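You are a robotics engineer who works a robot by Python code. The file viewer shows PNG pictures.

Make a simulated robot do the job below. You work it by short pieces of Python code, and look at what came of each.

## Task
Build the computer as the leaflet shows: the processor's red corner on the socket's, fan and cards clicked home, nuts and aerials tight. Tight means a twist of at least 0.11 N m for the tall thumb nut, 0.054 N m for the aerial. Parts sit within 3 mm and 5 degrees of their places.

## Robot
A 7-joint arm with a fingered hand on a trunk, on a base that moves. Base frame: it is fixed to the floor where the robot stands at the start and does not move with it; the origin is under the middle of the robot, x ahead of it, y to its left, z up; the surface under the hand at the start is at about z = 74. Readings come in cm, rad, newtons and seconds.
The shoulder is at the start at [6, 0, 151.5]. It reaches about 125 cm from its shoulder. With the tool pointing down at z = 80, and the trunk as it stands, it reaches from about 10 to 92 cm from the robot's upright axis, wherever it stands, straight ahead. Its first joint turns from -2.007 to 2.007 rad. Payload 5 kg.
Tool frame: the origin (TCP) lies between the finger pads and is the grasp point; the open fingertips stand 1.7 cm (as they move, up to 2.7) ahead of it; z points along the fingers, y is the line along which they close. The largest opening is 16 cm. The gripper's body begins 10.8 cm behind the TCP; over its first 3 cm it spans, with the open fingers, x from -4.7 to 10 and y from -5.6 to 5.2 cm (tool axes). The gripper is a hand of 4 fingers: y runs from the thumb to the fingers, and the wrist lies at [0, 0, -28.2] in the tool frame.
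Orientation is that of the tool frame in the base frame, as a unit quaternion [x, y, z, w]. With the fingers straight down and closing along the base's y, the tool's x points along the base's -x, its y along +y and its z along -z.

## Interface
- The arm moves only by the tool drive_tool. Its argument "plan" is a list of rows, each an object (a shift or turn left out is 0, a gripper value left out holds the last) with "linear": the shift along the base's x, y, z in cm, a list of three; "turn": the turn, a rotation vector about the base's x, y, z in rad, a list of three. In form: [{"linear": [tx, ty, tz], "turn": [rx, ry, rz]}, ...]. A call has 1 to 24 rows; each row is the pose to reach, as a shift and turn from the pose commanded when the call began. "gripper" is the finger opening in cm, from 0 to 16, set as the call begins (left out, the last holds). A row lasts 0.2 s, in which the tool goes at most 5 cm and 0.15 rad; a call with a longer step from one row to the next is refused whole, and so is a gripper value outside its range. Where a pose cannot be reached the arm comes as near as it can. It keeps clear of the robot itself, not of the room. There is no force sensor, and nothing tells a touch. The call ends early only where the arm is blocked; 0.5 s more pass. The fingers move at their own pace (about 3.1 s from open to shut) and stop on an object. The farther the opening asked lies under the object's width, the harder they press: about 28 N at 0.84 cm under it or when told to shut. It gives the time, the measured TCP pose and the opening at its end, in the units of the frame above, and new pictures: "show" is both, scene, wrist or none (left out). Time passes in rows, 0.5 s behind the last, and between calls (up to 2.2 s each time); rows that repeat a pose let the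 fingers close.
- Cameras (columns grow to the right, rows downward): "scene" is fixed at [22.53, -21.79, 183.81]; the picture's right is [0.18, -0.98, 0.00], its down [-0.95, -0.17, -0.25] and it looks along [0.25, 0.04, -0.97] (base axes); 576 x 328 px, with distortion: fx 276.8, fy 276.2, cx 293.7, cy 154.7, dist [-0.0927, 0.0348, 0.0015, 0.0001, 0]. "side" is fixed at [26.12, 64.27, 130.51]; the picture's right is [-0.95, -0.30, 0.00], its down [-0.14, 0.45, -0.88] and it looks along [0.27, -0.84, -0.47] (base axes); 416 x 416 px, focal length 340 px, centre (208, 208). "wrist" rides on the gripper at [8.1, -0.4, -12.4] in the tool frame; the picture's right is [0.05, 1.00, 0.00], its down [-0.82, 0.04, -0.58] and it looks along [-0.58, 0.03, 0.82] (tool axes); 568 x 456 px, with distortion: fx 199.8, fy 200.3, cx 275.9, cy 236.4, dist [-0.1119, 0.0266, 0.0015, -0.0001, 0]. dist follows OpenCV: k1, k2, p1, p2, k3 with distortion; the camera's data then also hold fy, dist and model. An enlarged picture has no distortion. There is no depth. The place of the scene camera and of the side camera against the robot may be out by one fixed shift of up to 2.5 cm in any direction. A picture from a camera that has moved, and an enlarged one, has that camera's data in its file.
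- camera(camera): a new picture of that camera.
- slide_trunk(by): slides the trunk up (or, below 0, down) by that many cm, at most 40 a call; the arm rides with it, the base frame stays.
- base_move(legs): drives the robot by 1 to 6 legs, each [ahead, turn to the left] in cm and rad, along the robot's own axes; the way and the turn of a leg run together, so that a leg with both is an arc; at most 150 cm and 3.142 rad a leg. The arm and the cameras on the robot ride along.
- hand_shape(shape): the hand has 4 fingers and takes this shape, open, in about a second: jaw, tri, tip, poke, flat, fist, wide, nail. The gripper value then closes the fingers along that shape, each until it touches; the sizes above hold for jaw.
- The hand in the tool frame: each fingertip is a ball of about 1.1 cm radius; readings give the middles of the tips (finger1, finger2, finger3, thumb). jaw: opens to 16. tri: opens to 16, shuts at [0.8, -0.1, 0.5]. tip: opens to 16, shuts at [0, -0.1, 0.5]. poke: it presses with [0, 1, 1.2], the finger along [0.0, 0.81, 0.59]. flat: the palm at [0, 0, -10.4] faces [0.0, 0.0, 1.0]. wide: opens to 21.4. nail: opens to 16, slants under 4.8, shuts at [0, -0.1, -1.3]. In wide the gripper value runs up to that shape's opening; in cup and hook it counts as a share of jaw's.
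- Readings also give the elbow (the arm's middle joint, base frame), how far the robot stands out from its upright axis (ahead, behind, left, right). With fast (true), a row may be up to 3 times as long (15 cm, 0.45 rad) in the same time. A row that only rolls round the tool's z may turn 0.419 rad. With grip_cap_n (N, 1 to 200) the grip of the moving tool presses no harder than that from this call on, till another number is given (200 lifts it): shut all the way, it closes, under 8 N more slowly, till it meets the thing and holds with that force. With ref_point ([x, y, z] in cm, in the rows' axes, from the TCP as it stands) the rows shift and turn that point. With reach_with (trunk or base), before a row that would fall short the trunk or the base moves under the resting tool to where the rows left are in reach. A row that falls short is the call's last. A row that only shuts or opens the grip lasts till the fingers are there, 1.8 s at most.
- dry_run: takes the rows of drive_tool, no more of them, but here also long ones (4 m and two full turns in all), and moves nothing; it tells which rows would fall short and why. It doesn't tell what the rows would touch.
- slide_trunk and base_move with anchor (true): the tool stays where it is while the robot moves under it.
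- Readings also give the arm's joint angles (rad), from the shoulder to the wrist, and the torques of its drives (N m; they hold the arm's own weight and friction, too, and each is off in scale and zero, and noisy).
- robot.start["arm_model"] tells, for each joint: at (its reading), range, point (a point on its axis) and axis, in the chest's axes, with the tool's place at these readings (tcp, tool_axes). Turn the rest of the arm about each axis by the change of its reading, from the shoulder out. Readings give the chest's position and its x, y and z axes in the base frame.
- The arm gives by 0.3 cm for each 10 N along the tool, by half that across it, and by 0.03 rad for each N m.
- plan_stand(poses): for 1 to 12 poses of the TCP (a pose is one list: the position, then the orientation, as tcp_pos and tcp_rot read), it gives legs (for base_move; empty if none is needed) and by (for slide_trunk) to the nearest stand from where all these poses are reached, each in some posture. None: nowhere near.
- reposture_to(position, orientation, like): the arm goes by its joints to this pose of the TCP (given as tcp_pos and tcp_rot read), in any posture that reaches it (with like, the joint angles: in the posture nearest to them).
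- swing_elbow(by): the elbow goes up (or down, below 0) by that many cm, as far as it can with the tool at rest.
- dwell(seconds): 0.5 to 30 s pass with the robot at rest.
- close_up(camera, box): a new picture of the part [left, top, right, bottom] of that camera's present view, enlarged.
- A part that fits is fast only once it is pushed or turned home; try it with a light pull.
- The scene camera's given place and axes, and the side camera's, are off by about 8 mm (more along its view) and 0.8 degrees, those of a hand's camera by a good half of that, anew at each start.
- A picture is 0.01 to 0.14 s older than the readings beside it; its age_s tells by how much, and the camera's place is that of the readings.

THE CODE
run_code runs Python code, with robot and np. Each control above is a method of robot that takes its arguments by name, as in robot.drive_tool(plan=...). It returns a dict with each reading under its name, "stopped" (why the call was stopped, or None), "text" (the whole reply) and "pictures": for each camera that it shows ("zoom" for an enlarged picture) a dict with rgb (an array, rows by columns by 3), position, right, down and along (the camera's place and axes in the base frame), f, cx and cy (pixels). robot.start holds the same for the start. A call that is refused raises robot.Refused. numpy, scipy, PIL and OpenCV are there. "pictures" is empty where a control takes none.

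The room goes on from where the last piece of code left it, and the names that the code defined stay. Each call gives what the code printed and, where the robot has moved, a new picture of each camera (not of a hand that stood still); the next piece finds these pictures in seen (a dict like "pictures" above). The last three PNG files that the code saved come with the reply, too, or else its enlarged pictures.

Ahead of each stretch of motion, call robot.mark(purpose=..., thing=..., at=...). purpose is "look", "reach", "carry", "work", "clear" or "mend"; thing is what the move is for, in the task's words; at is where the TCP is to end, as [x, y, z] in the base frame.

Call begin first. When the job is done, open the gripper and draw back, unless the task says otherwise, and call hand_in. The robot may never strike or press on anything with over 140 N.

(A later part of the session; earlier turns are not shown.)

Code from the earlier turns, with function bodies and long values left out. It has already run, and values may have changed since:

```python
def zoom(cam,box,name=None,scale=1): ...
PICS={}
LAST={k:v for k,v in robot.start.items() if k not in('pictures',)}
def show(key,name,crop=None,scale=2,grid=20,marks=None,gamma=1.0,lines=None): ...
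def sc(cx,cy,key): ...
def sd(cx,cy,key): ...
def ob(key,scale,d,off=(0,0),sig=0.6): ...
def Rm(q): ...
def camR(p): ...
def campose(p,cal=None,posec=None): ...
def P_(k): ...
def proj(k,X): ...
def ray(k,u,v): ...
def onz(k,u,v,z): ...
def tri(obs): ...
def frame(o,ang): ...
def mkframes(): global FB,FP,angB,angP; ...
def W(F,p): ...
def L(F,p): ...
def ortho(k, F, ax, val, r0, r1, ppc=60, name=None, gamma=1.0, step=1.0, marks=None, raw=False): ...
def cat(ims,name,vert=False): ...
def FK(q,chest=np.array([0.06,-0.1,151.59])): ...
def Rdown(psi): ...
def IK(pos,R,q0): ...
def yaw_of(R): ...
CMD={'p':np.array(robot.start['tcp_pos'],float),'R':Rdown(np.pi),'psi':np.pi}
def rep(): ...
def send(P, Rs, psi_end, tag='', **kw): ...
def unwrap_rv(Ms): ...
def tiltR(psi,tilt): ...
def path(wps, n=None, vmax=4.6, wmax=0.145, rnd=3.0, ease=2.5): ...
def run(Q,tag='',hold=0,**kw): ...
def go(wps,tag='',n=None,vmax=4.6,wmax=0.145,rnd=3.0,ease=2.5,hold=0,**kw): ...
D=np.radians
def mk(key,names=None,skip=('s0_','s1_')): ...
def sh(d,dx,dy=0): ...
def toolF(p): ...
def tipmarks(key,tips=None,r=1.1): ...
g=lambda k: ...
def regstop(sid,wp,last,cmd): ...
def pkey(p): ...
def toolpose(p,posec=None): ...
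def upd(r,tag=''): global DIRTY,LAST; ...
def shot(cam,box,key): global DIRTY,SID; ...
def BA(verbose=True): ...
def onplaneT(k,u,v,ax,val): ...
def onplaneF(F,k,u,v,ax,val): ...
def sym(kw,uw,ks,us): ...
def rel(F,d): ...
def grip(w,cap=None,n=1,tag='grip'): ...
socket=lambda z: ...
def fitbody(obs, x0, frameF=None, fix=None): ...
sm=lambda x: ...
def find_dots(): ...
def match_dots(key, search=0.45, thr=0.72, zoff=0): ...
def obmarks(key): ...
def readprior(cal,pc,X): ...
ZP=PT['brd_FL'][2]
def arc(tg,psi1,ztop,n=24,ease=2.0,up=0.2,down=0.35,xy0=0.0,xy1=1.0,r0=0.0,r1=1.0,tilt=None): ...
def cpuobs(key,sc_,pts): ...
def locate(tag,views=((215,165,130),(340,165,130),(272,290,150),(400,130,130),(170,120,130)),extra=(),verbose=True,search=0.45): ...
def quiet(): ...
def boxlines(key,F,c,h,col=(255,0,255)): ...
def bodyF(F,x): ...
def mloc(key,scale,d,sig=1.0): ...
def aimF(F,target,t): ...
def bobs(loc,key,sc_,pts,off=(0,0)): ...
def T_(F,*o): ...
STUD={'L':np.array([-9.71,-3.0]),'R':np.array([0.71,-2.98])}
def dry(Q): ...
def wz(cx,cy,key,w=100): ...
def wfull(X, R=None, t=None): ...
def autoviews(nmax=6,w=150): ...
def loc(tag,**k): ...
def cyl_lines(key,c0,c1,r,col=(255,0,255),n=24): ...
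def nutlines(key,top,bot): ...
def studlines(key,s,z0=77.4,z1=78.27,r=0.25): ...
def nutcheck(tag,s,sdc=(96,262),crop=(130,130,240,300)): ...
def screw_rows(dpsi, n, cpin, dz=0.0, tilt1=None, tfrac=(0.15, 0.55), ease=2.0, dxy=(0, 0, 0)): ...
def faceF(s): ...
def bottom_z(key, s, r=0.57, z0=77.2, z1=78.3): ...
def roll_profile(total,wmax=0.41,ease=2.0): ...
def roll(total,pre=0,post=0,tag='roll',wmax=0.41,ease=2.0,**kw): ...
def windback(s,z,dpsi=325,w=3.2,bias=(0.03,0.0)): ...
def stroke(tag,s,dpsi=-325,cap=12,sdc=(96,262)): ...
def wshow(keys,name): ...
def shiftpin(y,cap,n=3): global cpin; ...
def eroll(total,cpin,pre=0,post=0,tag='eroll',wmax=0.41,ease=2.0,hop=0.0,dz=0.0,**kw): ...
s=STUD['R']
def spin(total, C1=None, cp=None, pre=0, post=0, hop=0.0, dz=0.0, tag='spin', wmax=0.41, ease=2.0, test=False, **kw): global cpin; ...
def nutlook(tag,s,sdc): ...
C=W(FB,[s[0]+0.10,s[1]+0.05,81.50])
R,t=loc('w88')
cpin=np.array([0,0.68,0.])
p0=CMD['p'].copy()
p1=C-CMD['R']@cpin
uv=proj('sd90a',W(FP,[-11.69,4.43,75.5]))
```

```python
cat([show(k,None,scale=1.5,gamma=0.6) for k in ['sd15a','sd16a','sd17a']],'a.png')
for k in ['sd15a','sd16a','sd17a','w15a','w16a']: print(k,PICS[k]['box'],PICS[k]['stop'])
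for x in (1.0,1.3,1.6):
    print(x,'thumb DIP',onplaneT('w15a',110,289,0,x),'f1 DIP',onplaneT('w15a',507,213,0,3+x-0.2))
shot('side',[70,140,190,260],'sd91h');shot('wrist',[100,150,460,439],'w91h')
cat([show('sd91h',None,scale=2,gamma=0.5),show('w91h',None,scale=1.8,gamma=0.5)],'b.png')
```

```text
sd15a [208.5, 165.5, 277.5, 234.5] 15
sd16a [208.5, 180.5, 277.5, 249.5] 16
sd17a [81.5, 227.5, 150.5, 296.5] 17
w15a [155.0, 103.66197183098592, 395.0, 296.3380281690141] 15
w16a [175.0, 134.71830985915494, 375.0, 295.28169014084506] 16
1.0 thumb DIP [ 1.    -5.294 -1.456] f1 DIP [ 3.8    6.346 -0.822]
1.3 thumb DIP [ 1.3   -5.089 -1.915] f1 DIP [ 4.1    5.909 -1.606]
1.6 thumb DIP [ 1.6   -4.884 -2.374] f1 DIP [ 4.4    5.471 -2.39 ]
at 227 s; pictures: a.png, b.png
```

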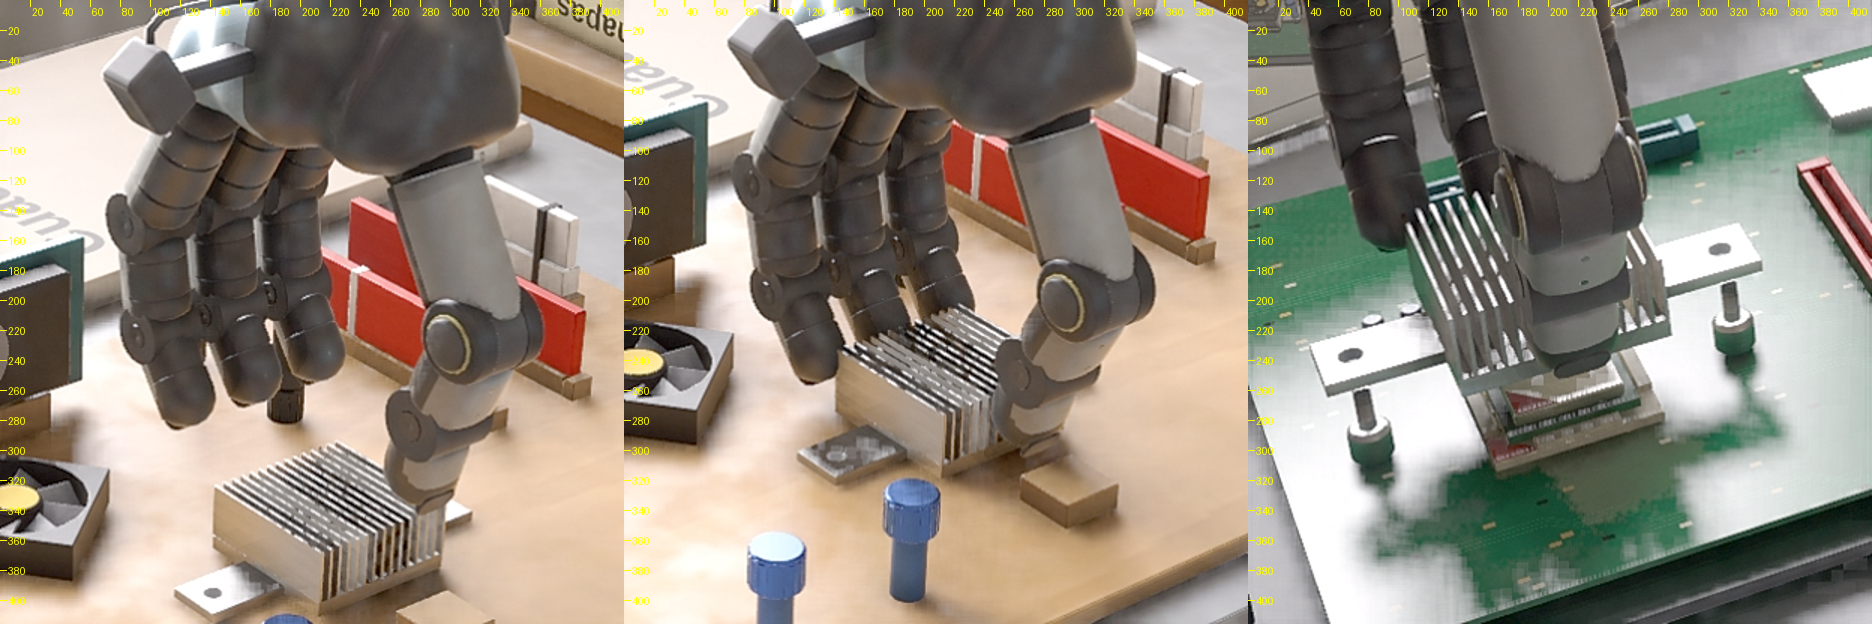

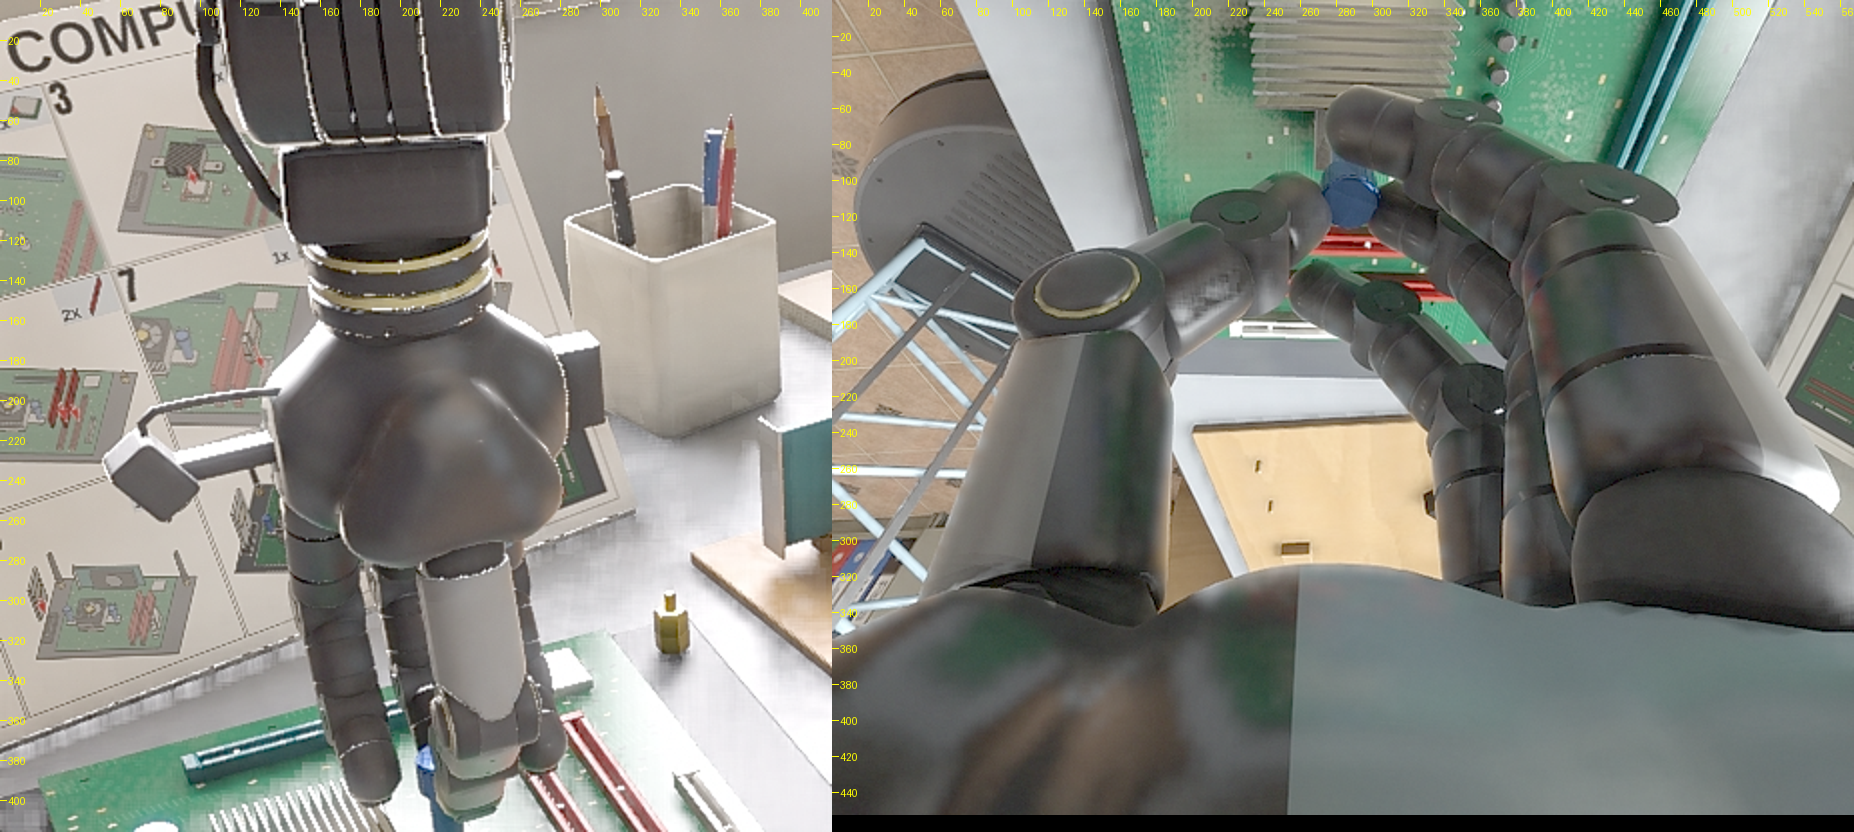

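```python
R,t=toolpose(PICS['w15a'])
X=tri([('sd15a',272,284),('w15a',110,289)]);print('thumb DIP',(X-t)@R)
X=tri([('sd15a',89,229),('w15a',507,213)]);print('f1 DIP',(X-t)@R)
for x in (1.5,1.8): print('ring 6.5',onplaneT('sd15a',300,227,0,x),'ring 5.4',onplaneT('sd16a',292,201,0,x))
print('f1 PIP',onplaneT('sd15a',81,148,0,4.3))
print('thumb nail',onplaneT('sd15a',281,338,0,0.6),onplaneT('sd15a',301,326,0,-0.6))
print('f1 nail',onplaneT('sd15a',118,286,0,3.5))
R,t=toolpose(PICS['w91h'])
X=tri([('sd91h',221,362),('w91h',141,156)]);print('ring now',(X-t)@R)
# fan corners
for n,(a_,b_) in dict(A=((341,382),(1233-832,192)),B=((544,408),(1367-832,207)),C=((495,509),(1353-832,337)),Dd=((285,481),(1217-832,319))).items():
    print(n,T_(FP,('sd91f',*a_,2),('sc91f',*b_,1.6)))
print('hub',T_(FP,('sd91f',416,446,2),('sc91f',1291.5-832,263,1.6)))
print('bottom',onplaneF(FP,'sd91f',495/2,556/2,2,ZP),onplaneF(FP,'sd91f',287/2,528/2,2,ZP))
print('shroud TR',T_(FP,('sd91f',491,147,2),('sc91f',1534-832,240,1.6)),'TL',T_(FP,('sd91f',197,236,2),('sc91f',1357-832,82,1.6)))
print('pcb TR',T_(FP,('sd91f',510,101,2),('sc91f',1575-832,253,1.6)))
```

```text
thumb DIP [ 1.248 -5.13  -1.8  ]
f1 DIP [ 3.84  6.32 -0.89]
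ring 6.5 [ 1.5   -7.003 -5.786] ring 5.4 [ 1.5   -6.632 -5.465]
ring 6.5 [ 1.8   -7.306 -5.996] ring 5.4 [ 1.8   -6.93  -5.691]
f1 PIP [ 4.3    6.603 -5.631]
thumb nail [ 0.6   -5.359  1.401] [-0.6   -5.497  1.034]
f1 nail [3.5   4.179 1.714]
ring now [ 1.507 -4.923 -4.821]
A [-14.947   3.654  79.699]
B [-9.34   6.075 77.084]
C [-8.123  5.227 72.601]
Dd [-14.183   2.369  76.095]
hub [-11.716   4.413  76.274]
bottom [-11.906   0.553  74.777] [-15.584   4.94   74.777]
shroud TR [-4.829 10.871 80.923] TL [-14.768  10.505  81.045]
pcb TR [-3.391 11.602 81.633]
at 227 s; pictures: none, as the robot has not moved
```

```python
cor=[]
for n,(a_,b_) in dict(A=((285,481),(1233-832,192)),B=((341,382),(1367-832,207)),C=((544,408),(1353-832,337)),Dd=((495,509),(1217-832,319))).items():
    X=T_(FP,('sd91f',*a_,2),('sc91f',*b_,1.6));cor.append(X);print(n,X)
cor=np.array(cor);fc=cor.mean(0);d=np.roll(cor,-1,0)-cor
print(fc,np.linalg.norm(d,axis=1),np.degrees(np.arctan2(d[:,1],d[:,0]))%90)
sc(332,135,'sc91g')
cat([ortho('sc91g',FP,2,81.1,(-20,-2),(8,14),70,gamma=0.6),ortho('sd91f',FP,2,81.1,(-20,-2),(8,14),70,gamma=0.6)],'a.png',vert=True)
```

```text
A [-15.701   4.787  76.333]
B [-11.304   8.549  76.263]
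C [-7.627  4.057 76.285]
Dd [-12.087   0.342  76.383]
[-11.68    4.434  76.316] [5.786 5.805 5.806 5.729] [40.551 39.312 39.794 39.108]
at 227 s; pictures: a.png
```

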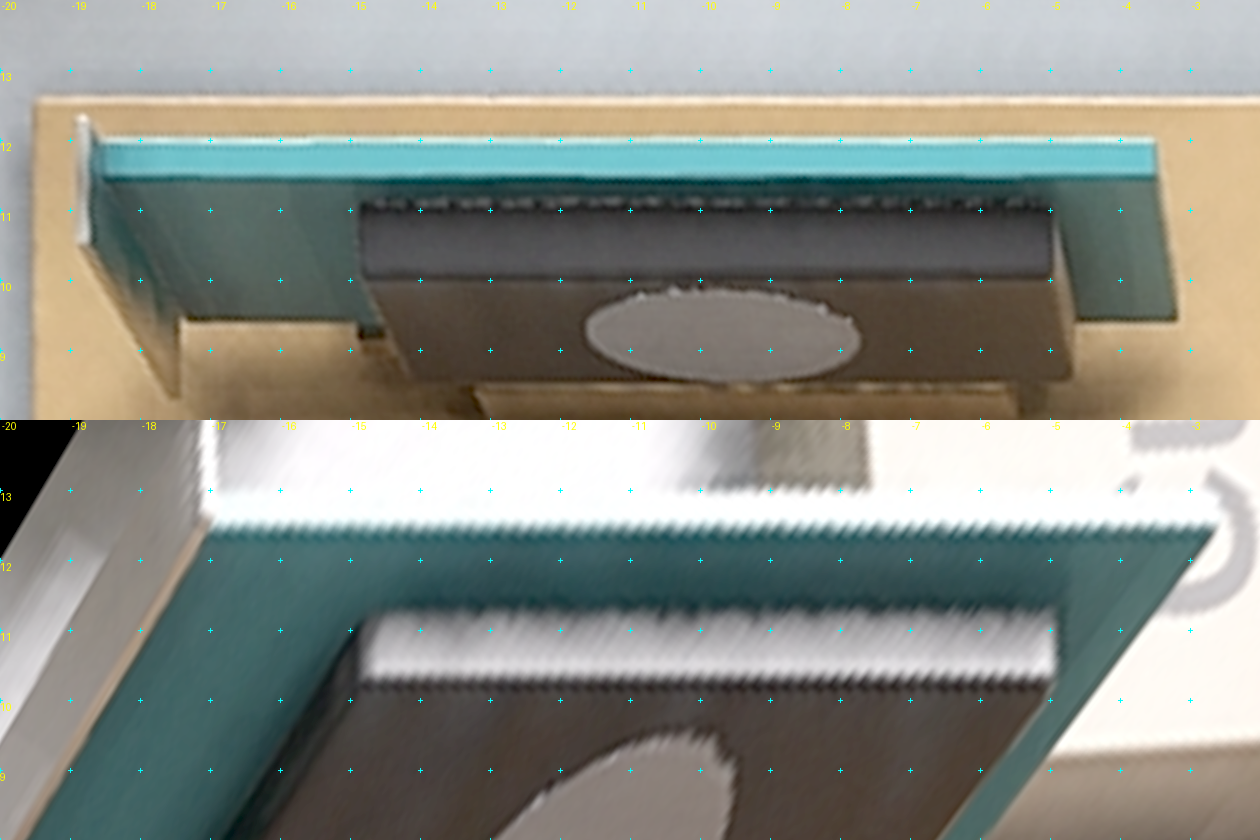

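```python
psiF=D(39.7-126.76+180+90)
Rf=Rdown(psiF);fanc=W(FP,[-11.68,4.43,76.3])
tg=fanc+Rf@np.array([0.7,0.05,0]);tg[2]=80.0
p0=CMD['p'].copy()
Q=arc(tg,psiF,86.3,n=22,up=0.25,down=0.3,xy0=0.08,xy1=0.88,r0=0.03,r1=0.95)
Q=np.r_[[np.r_[p0+[0,0,0.0],CMD['psi'],0,0,0],np.r_[p0+[0,0,0.0],CMD['psi'],0,0,0]],Q]
print(np.round(np.c_[L(FP,Q[:,:3]),np.degrees(Q[:,3])],1))
if dry(Q):
    robot.mark(purpose='reach',thing='fan',at=[float(x) for x in tg])
```

```text
arc max step 2.79 cm 0.125 rad
[[-41.6  -4.   81.5  45. ]
 [-41.6  -4.   81.5  45. ]
 [-41.6  -4.   81.6  45. ]
 [-41.6  -4.   82.5  51.2]
 [-41.4  -3.9  83.7  58.4]
 [-40.6  -3.7  85.1  65.5]
 [-39.3  -3.4  86.   72.6]
 [-37.6  -3.   86.3  79.8]
 [-35.5  -2.4  86.3  86.9]
 [-33.2  -1.8  86.3  94.1]
 [-30.7  -1.2  86.3 101.2]
 [-28.   -0.5  86.3 108.3]
 [-25.3   0.2  86.3 115.5]
 [-22.6   0.9  86.3 122.6]
 [-20.1   1.6  86.3 129.7]
 [-17.7   2.2  86.3 136.9]
 [-15.6   2.7  86.3 144. ]
 [-13.8   3.2  86.  151.2]
 [-12.4   3.6  85.1 158.3]
 [-11.6   3.8  83.7 165.4]
 [-11.3   3.9  82.2 172.6]
 [-11.3   3.9  80.9 179.7]
 [-11.3   3.9  80.1 182.9]
 [-11.3   3.9  80.  182.9]]
every row is in reach
at 227 s; pictures: scene, wrist, side
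```

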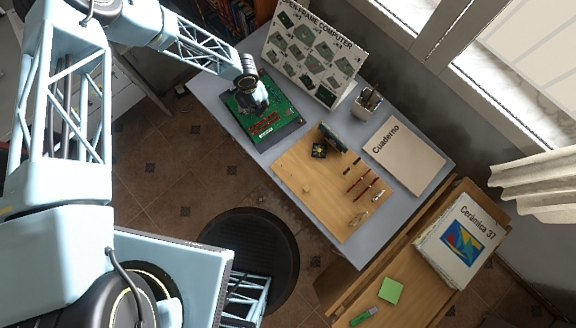

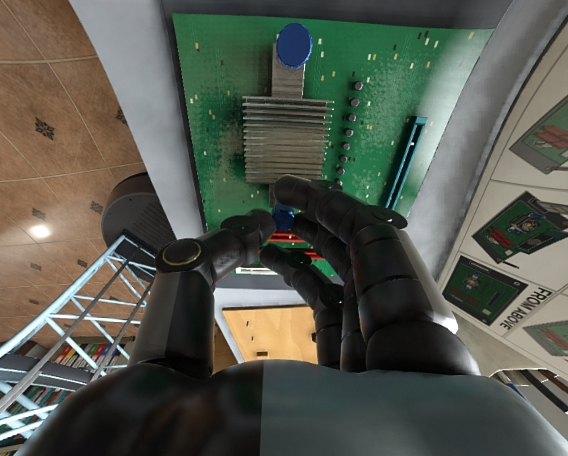

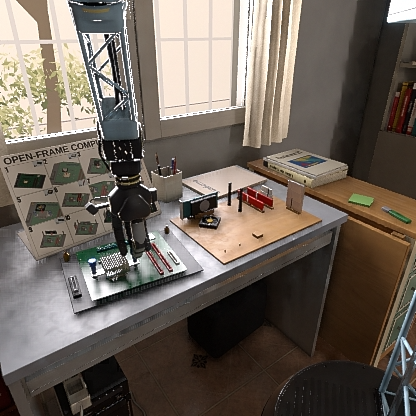

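```python
Q=arc(tg,psiF,86.3,n=22,up=0.25,down=0.3,xy0=0.08,xy1=0.88,r0=0.09,r1=0.95)
Q=np.r_[[np.r_[p0,CMD['psi'],0,0,0]]*2,Q]
run(Q,'above fan',gripper=6.5)
shot('wrist',[165,100,385,276.6],'w92a');sd(210,212,'sd92a')
Ff=(fanc-[0,0,0.76],Rdown(psiF))
cat([show('w92a',None,scale=1.9,gamma=0.6,lines=boxlines('w92a',Ff,[0,0,0],[2.9,2.9,0.76])),show('sd92a',None,scale=2,gamma=0.6,lines=boxlines('sd92a',Ff,[0,0,0],[2.9,2.9,0.76]))],'a.png')
```

```text
arc max step 2.79 cm 0.133 rad
t 233.8 stop None tcp [54.82, -27.28, 79.95] err [ 0.177  0.048 -0.05 ] rot err [-0.     0.004  0.001] psi 182.9 gap 6.48
  tips [[3.03, 4.33, 0.6], [-0.02, 4.26, 0.67], [-3.01, 4.31, 0.63], [-0.04, -4.41, 0.42]] 
  q [-0.173, 1.716, -0.77, 1.681, -1.267, -0.808, -0.171] tau [-1.11, -41.08, -8.19, 6.28, 0.11, -0.14, -0.16] chest [-0.1, -0.03, 151.15]
at 234 s; pictures: scene, wrist, side, a.png
```

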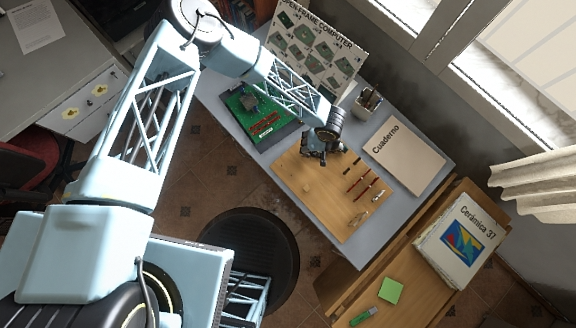

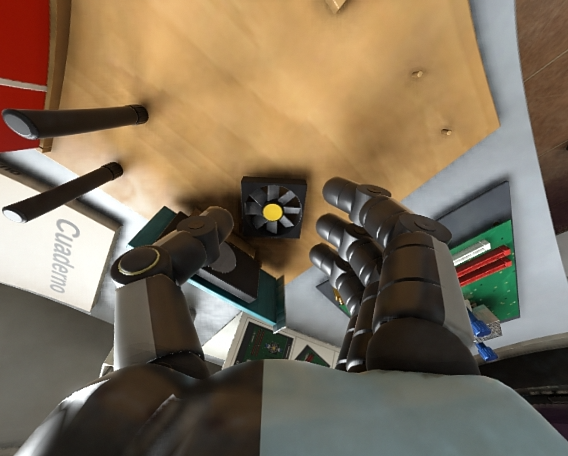

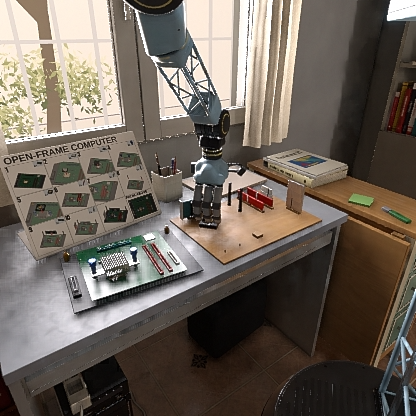

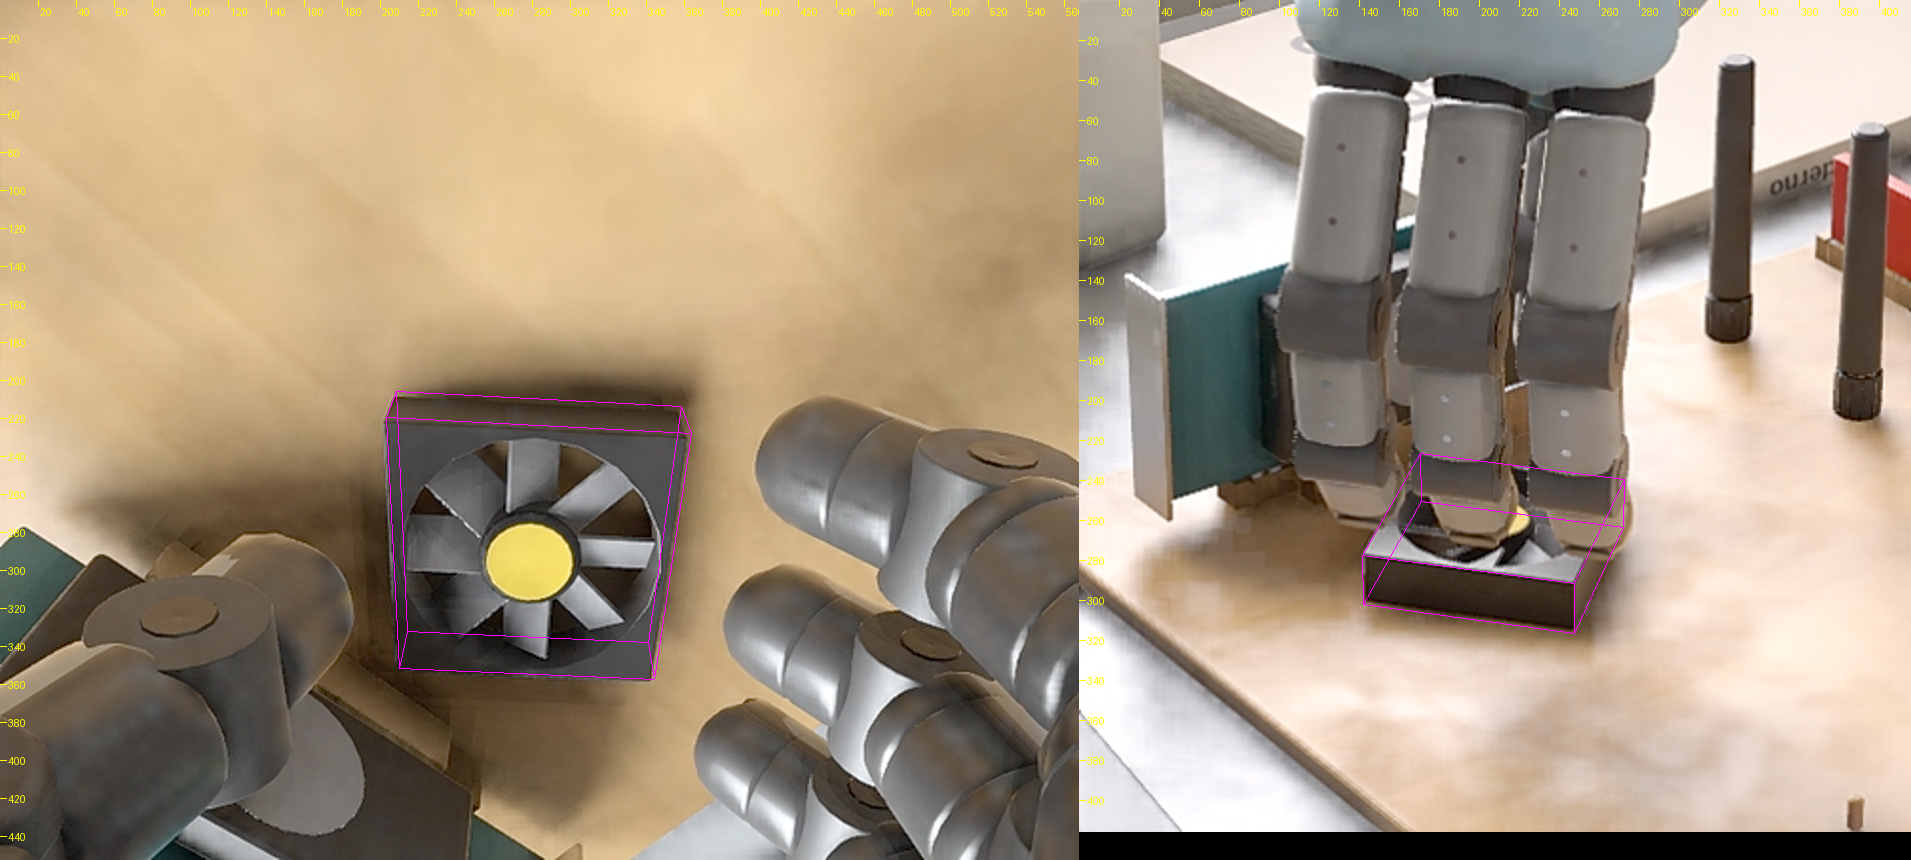

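```python
shot('wrist',[0,70,170,206.5],'w92b');shot('wrist',[0,130,170,266.5],'w92c');shot('wrist',[120,190,300,334.5],'w92d');shot('wrist',[370,40,490,136.3],'w92e')
sd(96,262,'sd92b');sd(135,250,'sd92c');sc(255,105,'sc92a')
R,t=toolpose(PICS['w92a'])
print('fan in tool',(fanc-t)@R,'true-cmd',t-CMD['p'])
print('nut L',bottom_z('sd92b',STUD['L']),'nut R',bottom_z('sd92c',STUD['R']))
fl=dict(a=[2.9,-2.9,0],b=[2.9,2.9,0],c=[-2.9,2.9,0],d=[-2.9,-2.9,0],h=[0,0,0])
x,res=fitbody(bobs(fl,'w92a',1.9,dict(a=(384,421),b=(688,437),c=(652,682),d=(398,669),h=(529,562))),[-0.7,0,3.7,0,0,0],fix=[1,1,0.1,0.005,0.005,1]);print(x,res)
cat([show('sd92b',None,scale=2,gamma=0.8),show('sd92c',None,scale=2,gamma=0.8)],'a.png')
```

```text
fan in tool [-0.721 -0.034  3.856] true-cmd [-0.003 -0.011  0.159]
nut L 77.43499999999979 nut R 77.41499999999981
[-0.762 -0.087  3.821 -0.001  0.001  0.   ] [-0.434 -0.241  0.593 -0.386 -0.086 -0.361 -0.808  0.667  0.658  0.683 -0.062 -0.087  1.214 -0.26   0.13   0.   ]
at 234 s; pictures: a.png
```

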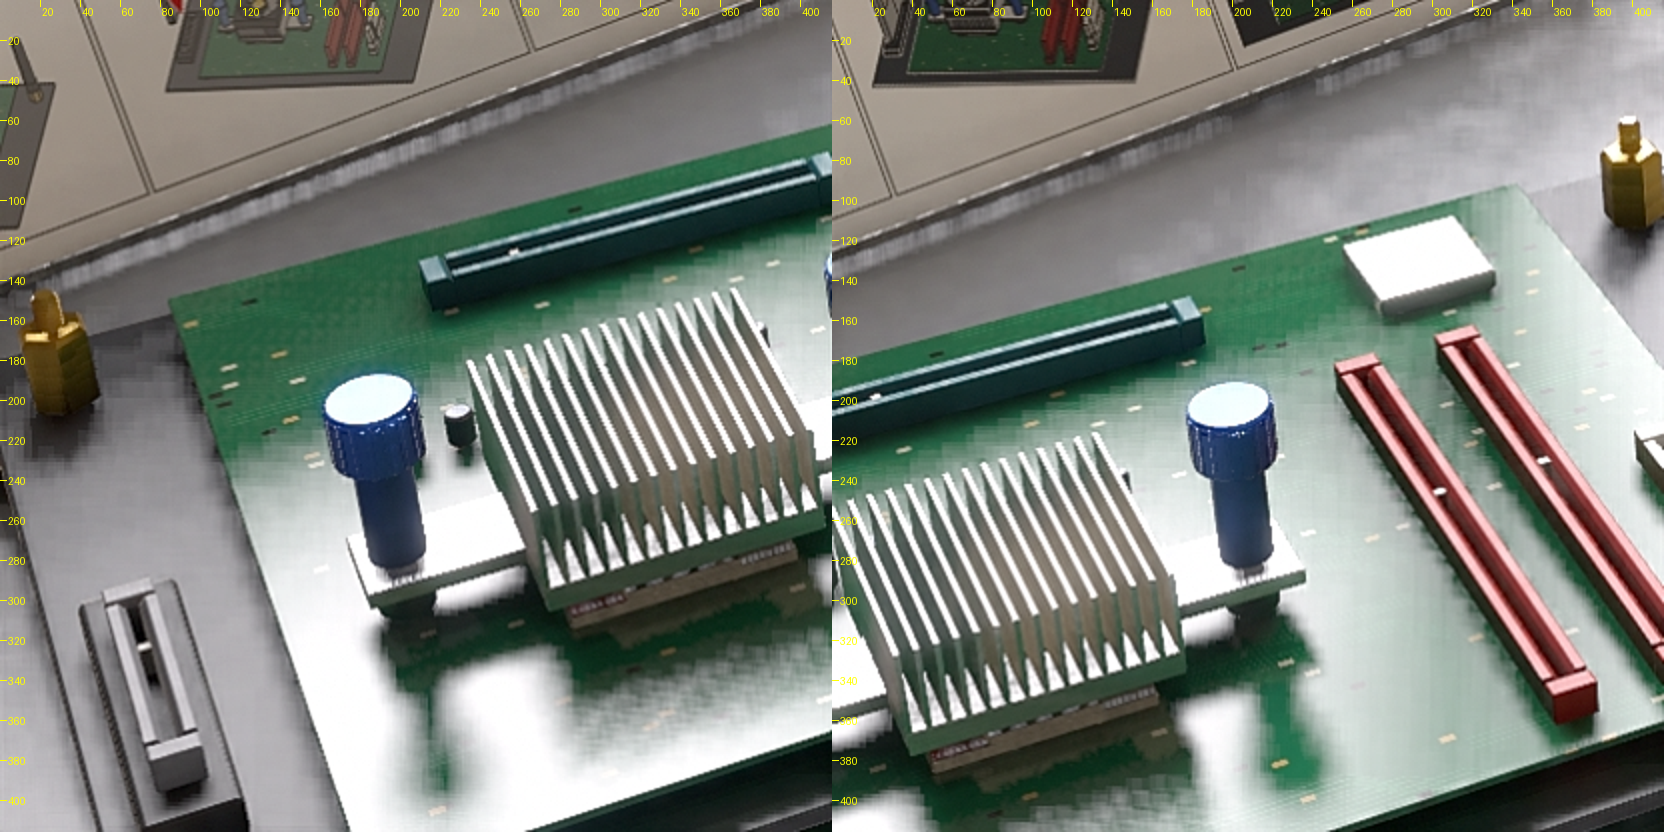

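```python
tg=CMD['p']+CMD['R']@np.array([0,-0.1,3.55])
robot.mark(purpose='reach',thing='fan',at=[float(x) for x in tg])
p0=CMD['p'].copy();dxy=(tg-p0)*[1,1,0]
Q=np.array([np.r_[p0+dxy*min(1,(i+1)/2)+[0,0,-3.55*f],psiF,0,0,0] for i,f in enumerate([0.12,0.36,0.62,0.82,0.94,1.0])])
run(Q,'fan down')
shot('wrist',[165,110,385,286.6],'w93a');sd(210,212,'sd93a');sc(319,150,'sc93a')
R,t=toolpose(PICS['w93a']);print('fan in tool',(fanc-t)@R,'true-cmd',t-CMD['p'])
cat([show('w93a',None,scale=1.9,gamma=0.6,lines=boxlines('w93a',Ff,[0,0,0],[2.9,2.9,0.76])),show('sd93a',None,scale=2,gamma=0.6,lines=boxlines('sd93a',Ff,[0,0,0],[2.9,2.9,0.76]))],'a.png')
```

```text
t 235.2 stop None tcp [54.78, -27.54, 76.63] err [ 0.132 -0.112  0.18 ] rot err [0.002 0.004 0.001] psi 182.9 gap 6.48
  tips [[3.03, 4.33, 0.6], [-0.01, 4.26, 0.61], [-3.01, 4.31, 0.63], [-0.04, -4.41, 0.42]] 
  q [-0.148, 1.766, -0.75, 1.609, -1.257, -0.784, -0.157] tau [-0.39, -40.0, -5.32, 6.34, 0.04, 0.26, 0.1] chest [-0.12, -0.03, 151.17]
fan in tool [-0.675  0.069  0.456] true-cmd [ 0.028 -0.018  0.309]
at 235 s; pictures: scene, wrist, side, a.png
```

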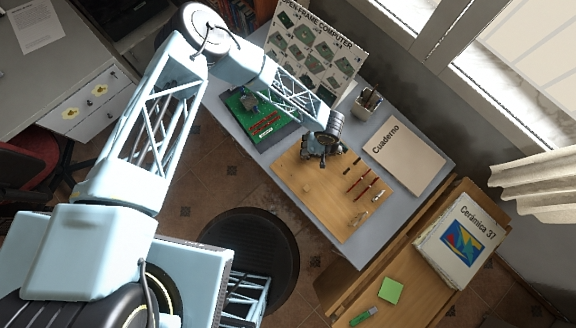

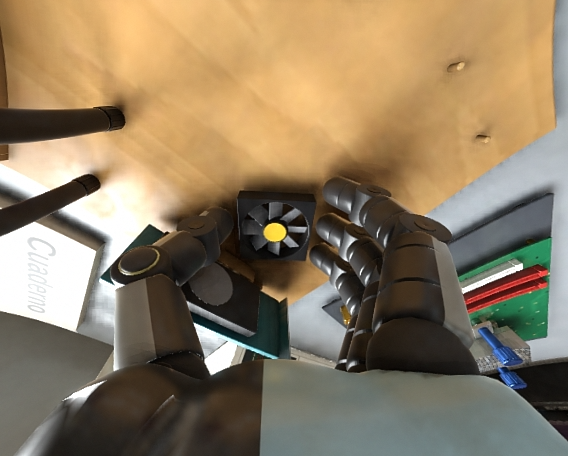

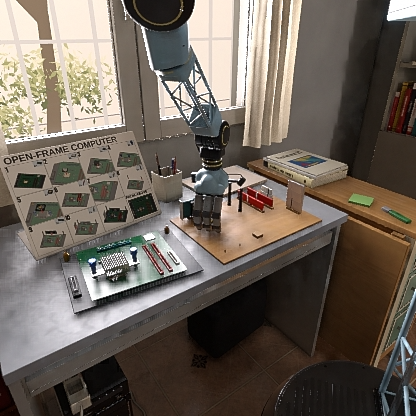

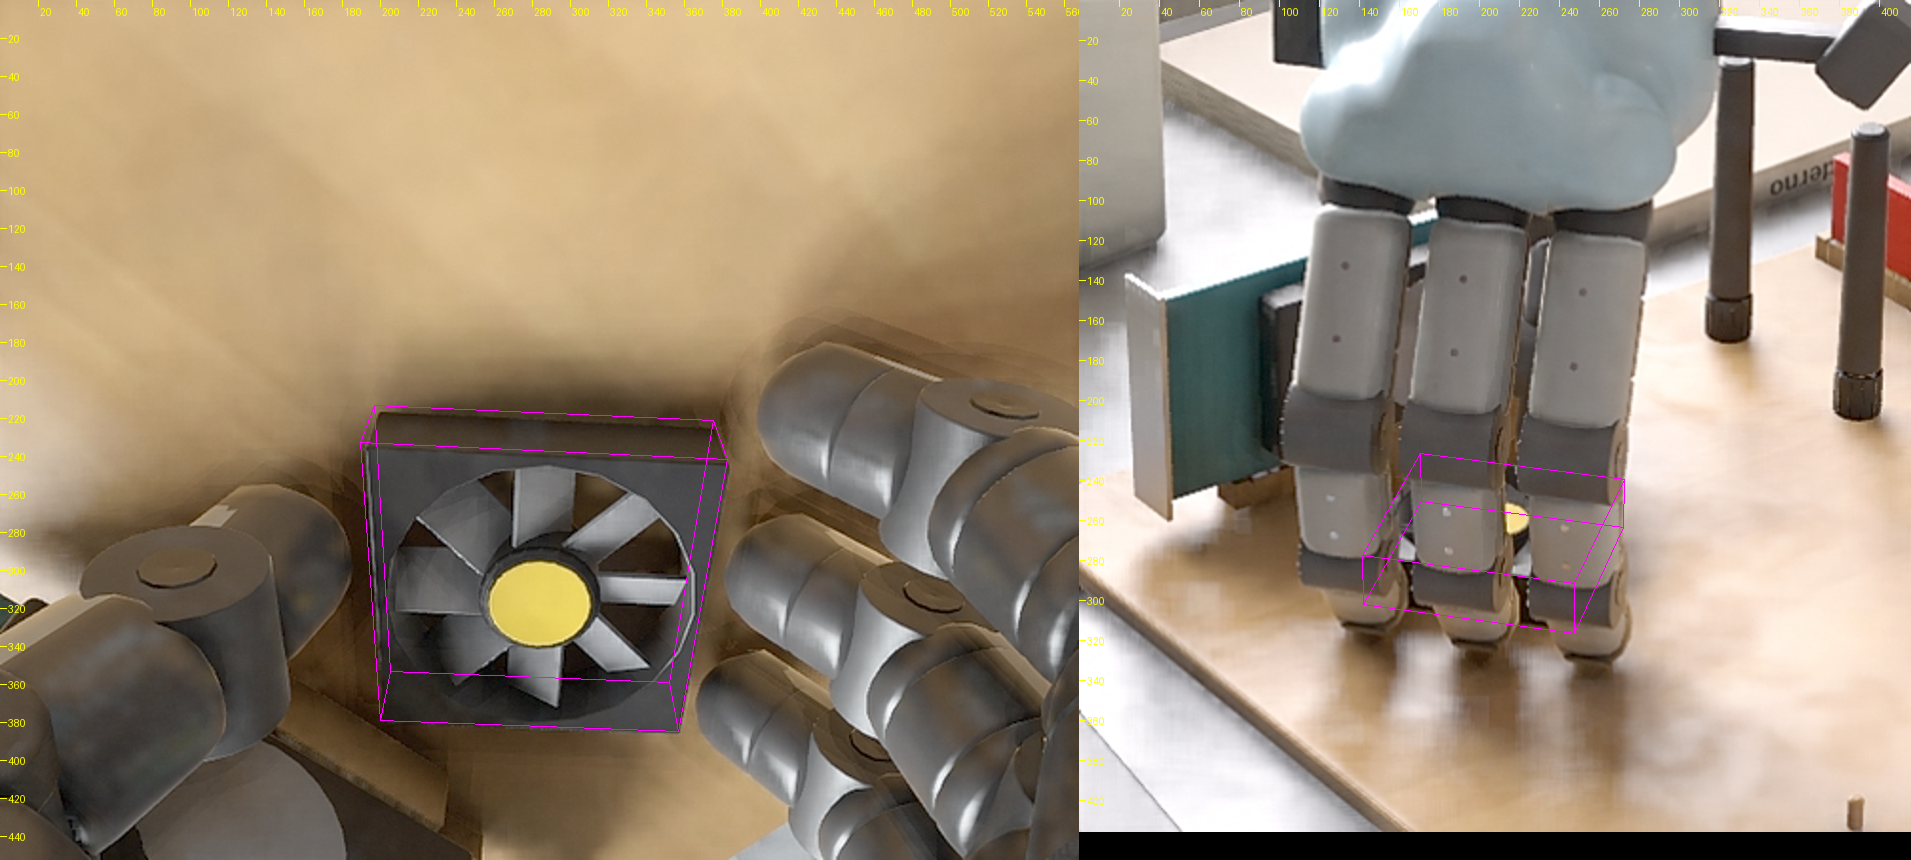

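```python
p=CMD['p']+[0,0,-0.17]
run(np.array([np.r_[p,psiF,0,0,0]]*5),'grip fan',gripper=0,grip_cap_n=14)
shot('wrist',[165,110,385,286.6],'w94a');sd(210,212,'sd94a')
R,t=toolpose(PICS['w94a']);print('fan in tool',(fanc-t)@R,'true-cmd',t-CMD['p'])
cat([show('w94a',None,scale=1.9,gamma=0.6,lines=boxlines('w94a',Ff,[0,0,0],[2.9,2.9,0.76])),show('sd94a',None,scale=2,gamma=0.6,lines=boxlines('sd94a',Ff,[0,0,0],[2.9,2.9,0.76]))],'a.png')
```

```text
t 236.7 stop None tcp [54.82, -27.56, 76.62] err [ 0.172 -0.132  0.34 ] rot err [ 0.006  0.002 -0.001] psi 182.9 gap 5.43
  tips [[3.0, 3.38, 0.62], [-0.05, 3.78, 0.57], [-3.0, 3.68, 0.59], [0.05, -4.15, 0.39]] 
  q [-0.145, 1.766, -0.75, 1.607, -1.257, -0.787, -0.157] tau [-0.97, -35.82, -3.98, 6.03, 0.0, 0.39, -0.15] chest [-0.15, 0.0, 151.16]
fan in tool [-0.632  0.22   0.295] true-cmd [ 0.077 -0.168  0.316]
at 237 s; pictures: scene, wrist, side, a.png
```

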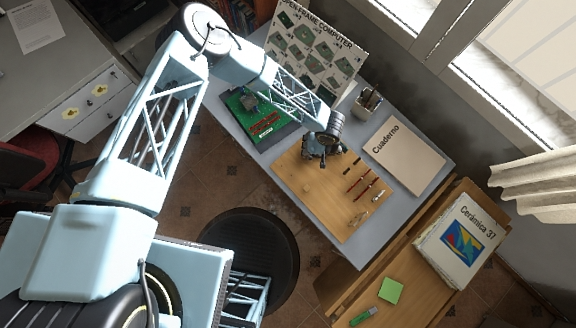

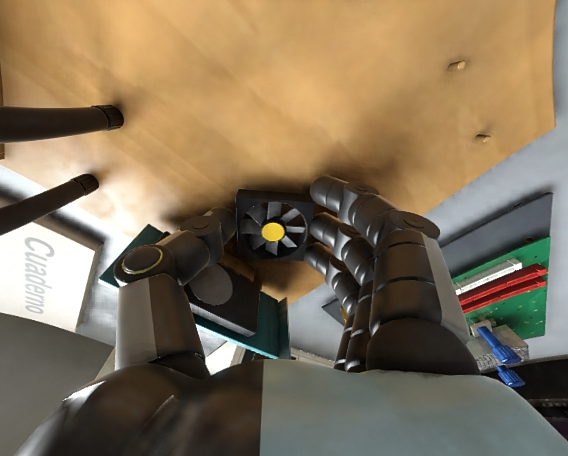

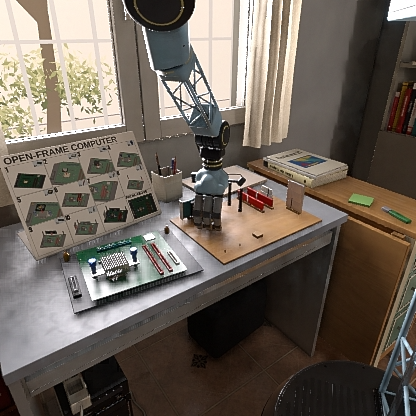

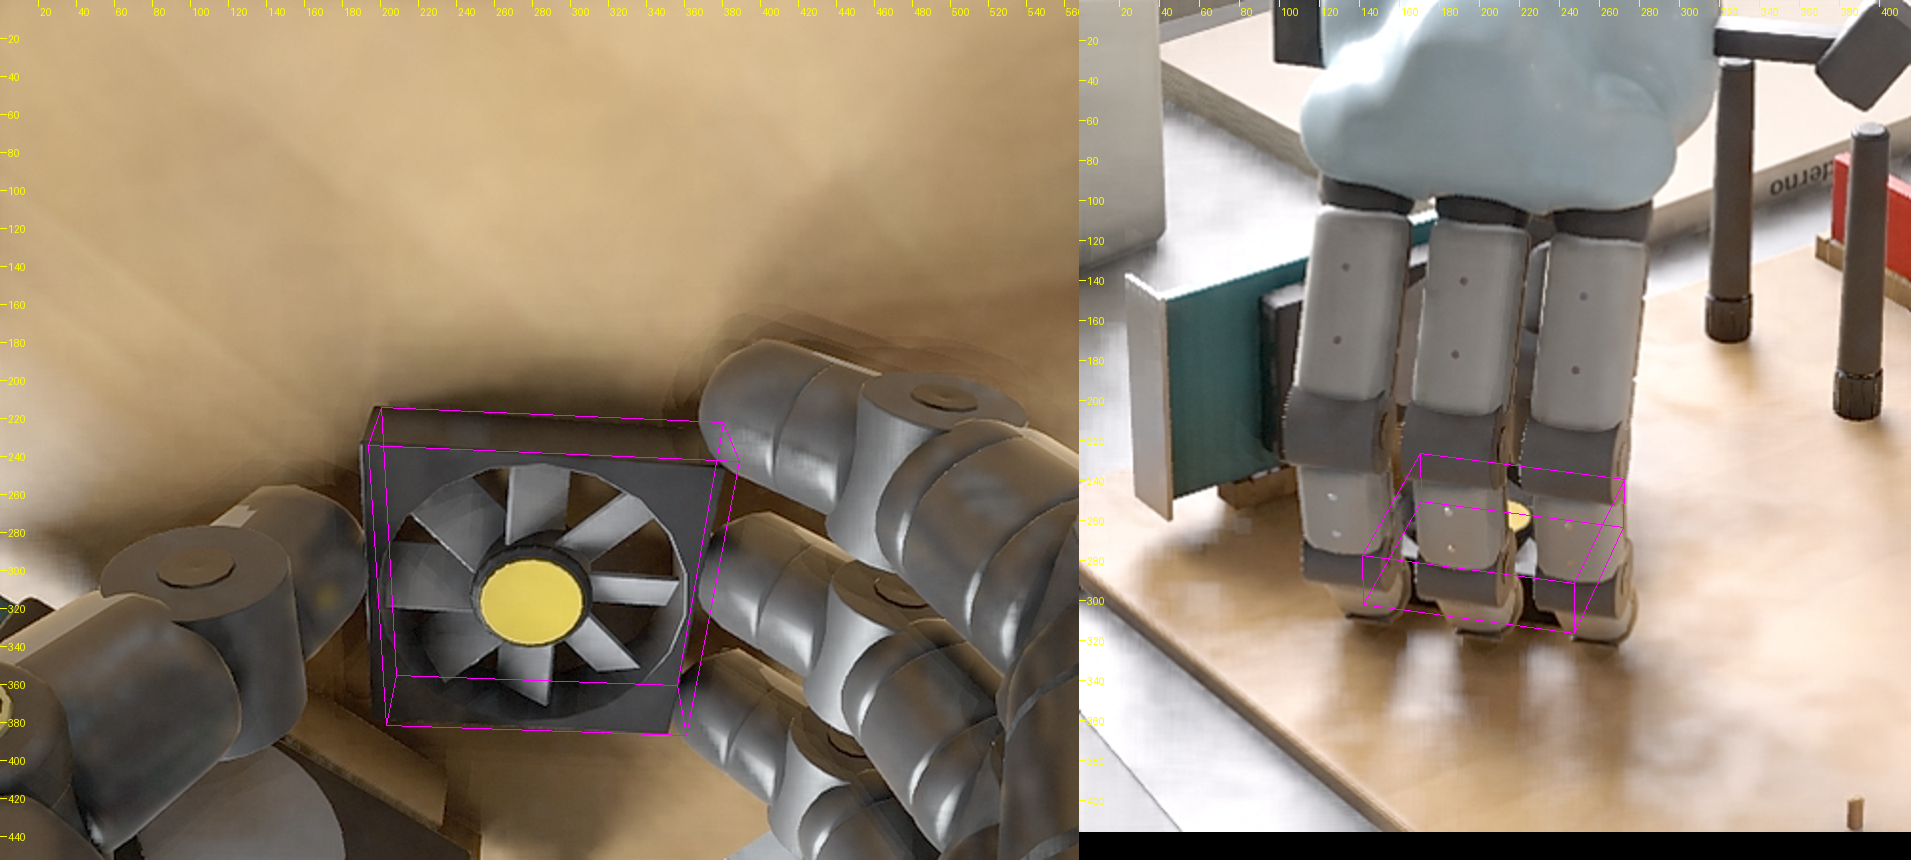

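```python
p0=CMD['p'].copy();away=FP[1]@np.array([0,-1,0.])
robot.mark(purpose='carry',thing='fan',at=[float(x) for x in W(FB,[-4.48,-3.0,81.5])])
Q=np.array([np.r_[p0+[0,0,z]+away*w,psiF,0,0,0] for z,w in [(0.25,0),(0.45,0),(0.7,0),(1.2,0.05),(1.9,0.2),(2.5,0.4),(2.8,0.5)]])
run(Q,'lift fan')
shot('wrist',[165,110,385,286.6],'w95a');sd(210,212,'sd95a')
cat([show('w95a',None,scale=2,gamma=0.6),show('sd95a',None,scale=1.8,gamma=0.6)],'a.png')
```

```text
t 238.4 stop None tcp [54.23, -27.07, 79.13] err [-0.018  0.059  0.05 ] rot err [-0.     0.004 -0.001] psi 182.9 gap 5.08
  tips [[2.95, 2.75, 0.53], [-0.05, 3.78, 0.57], [-3.03, 3.61, 0.55], [-0.04, -3.73, 0.3]] 
  q [-0.166, 1.723, -0.756, 1.679, -1.251, -0.796, -0.187] tau [-0.54, -40.97, -7.24, 5.03, -0.24, -0.17, 0.04] chest [-0.1, -0.04, 151.15]
at 238 s; pictures: scene, wrist, side, a.png
```

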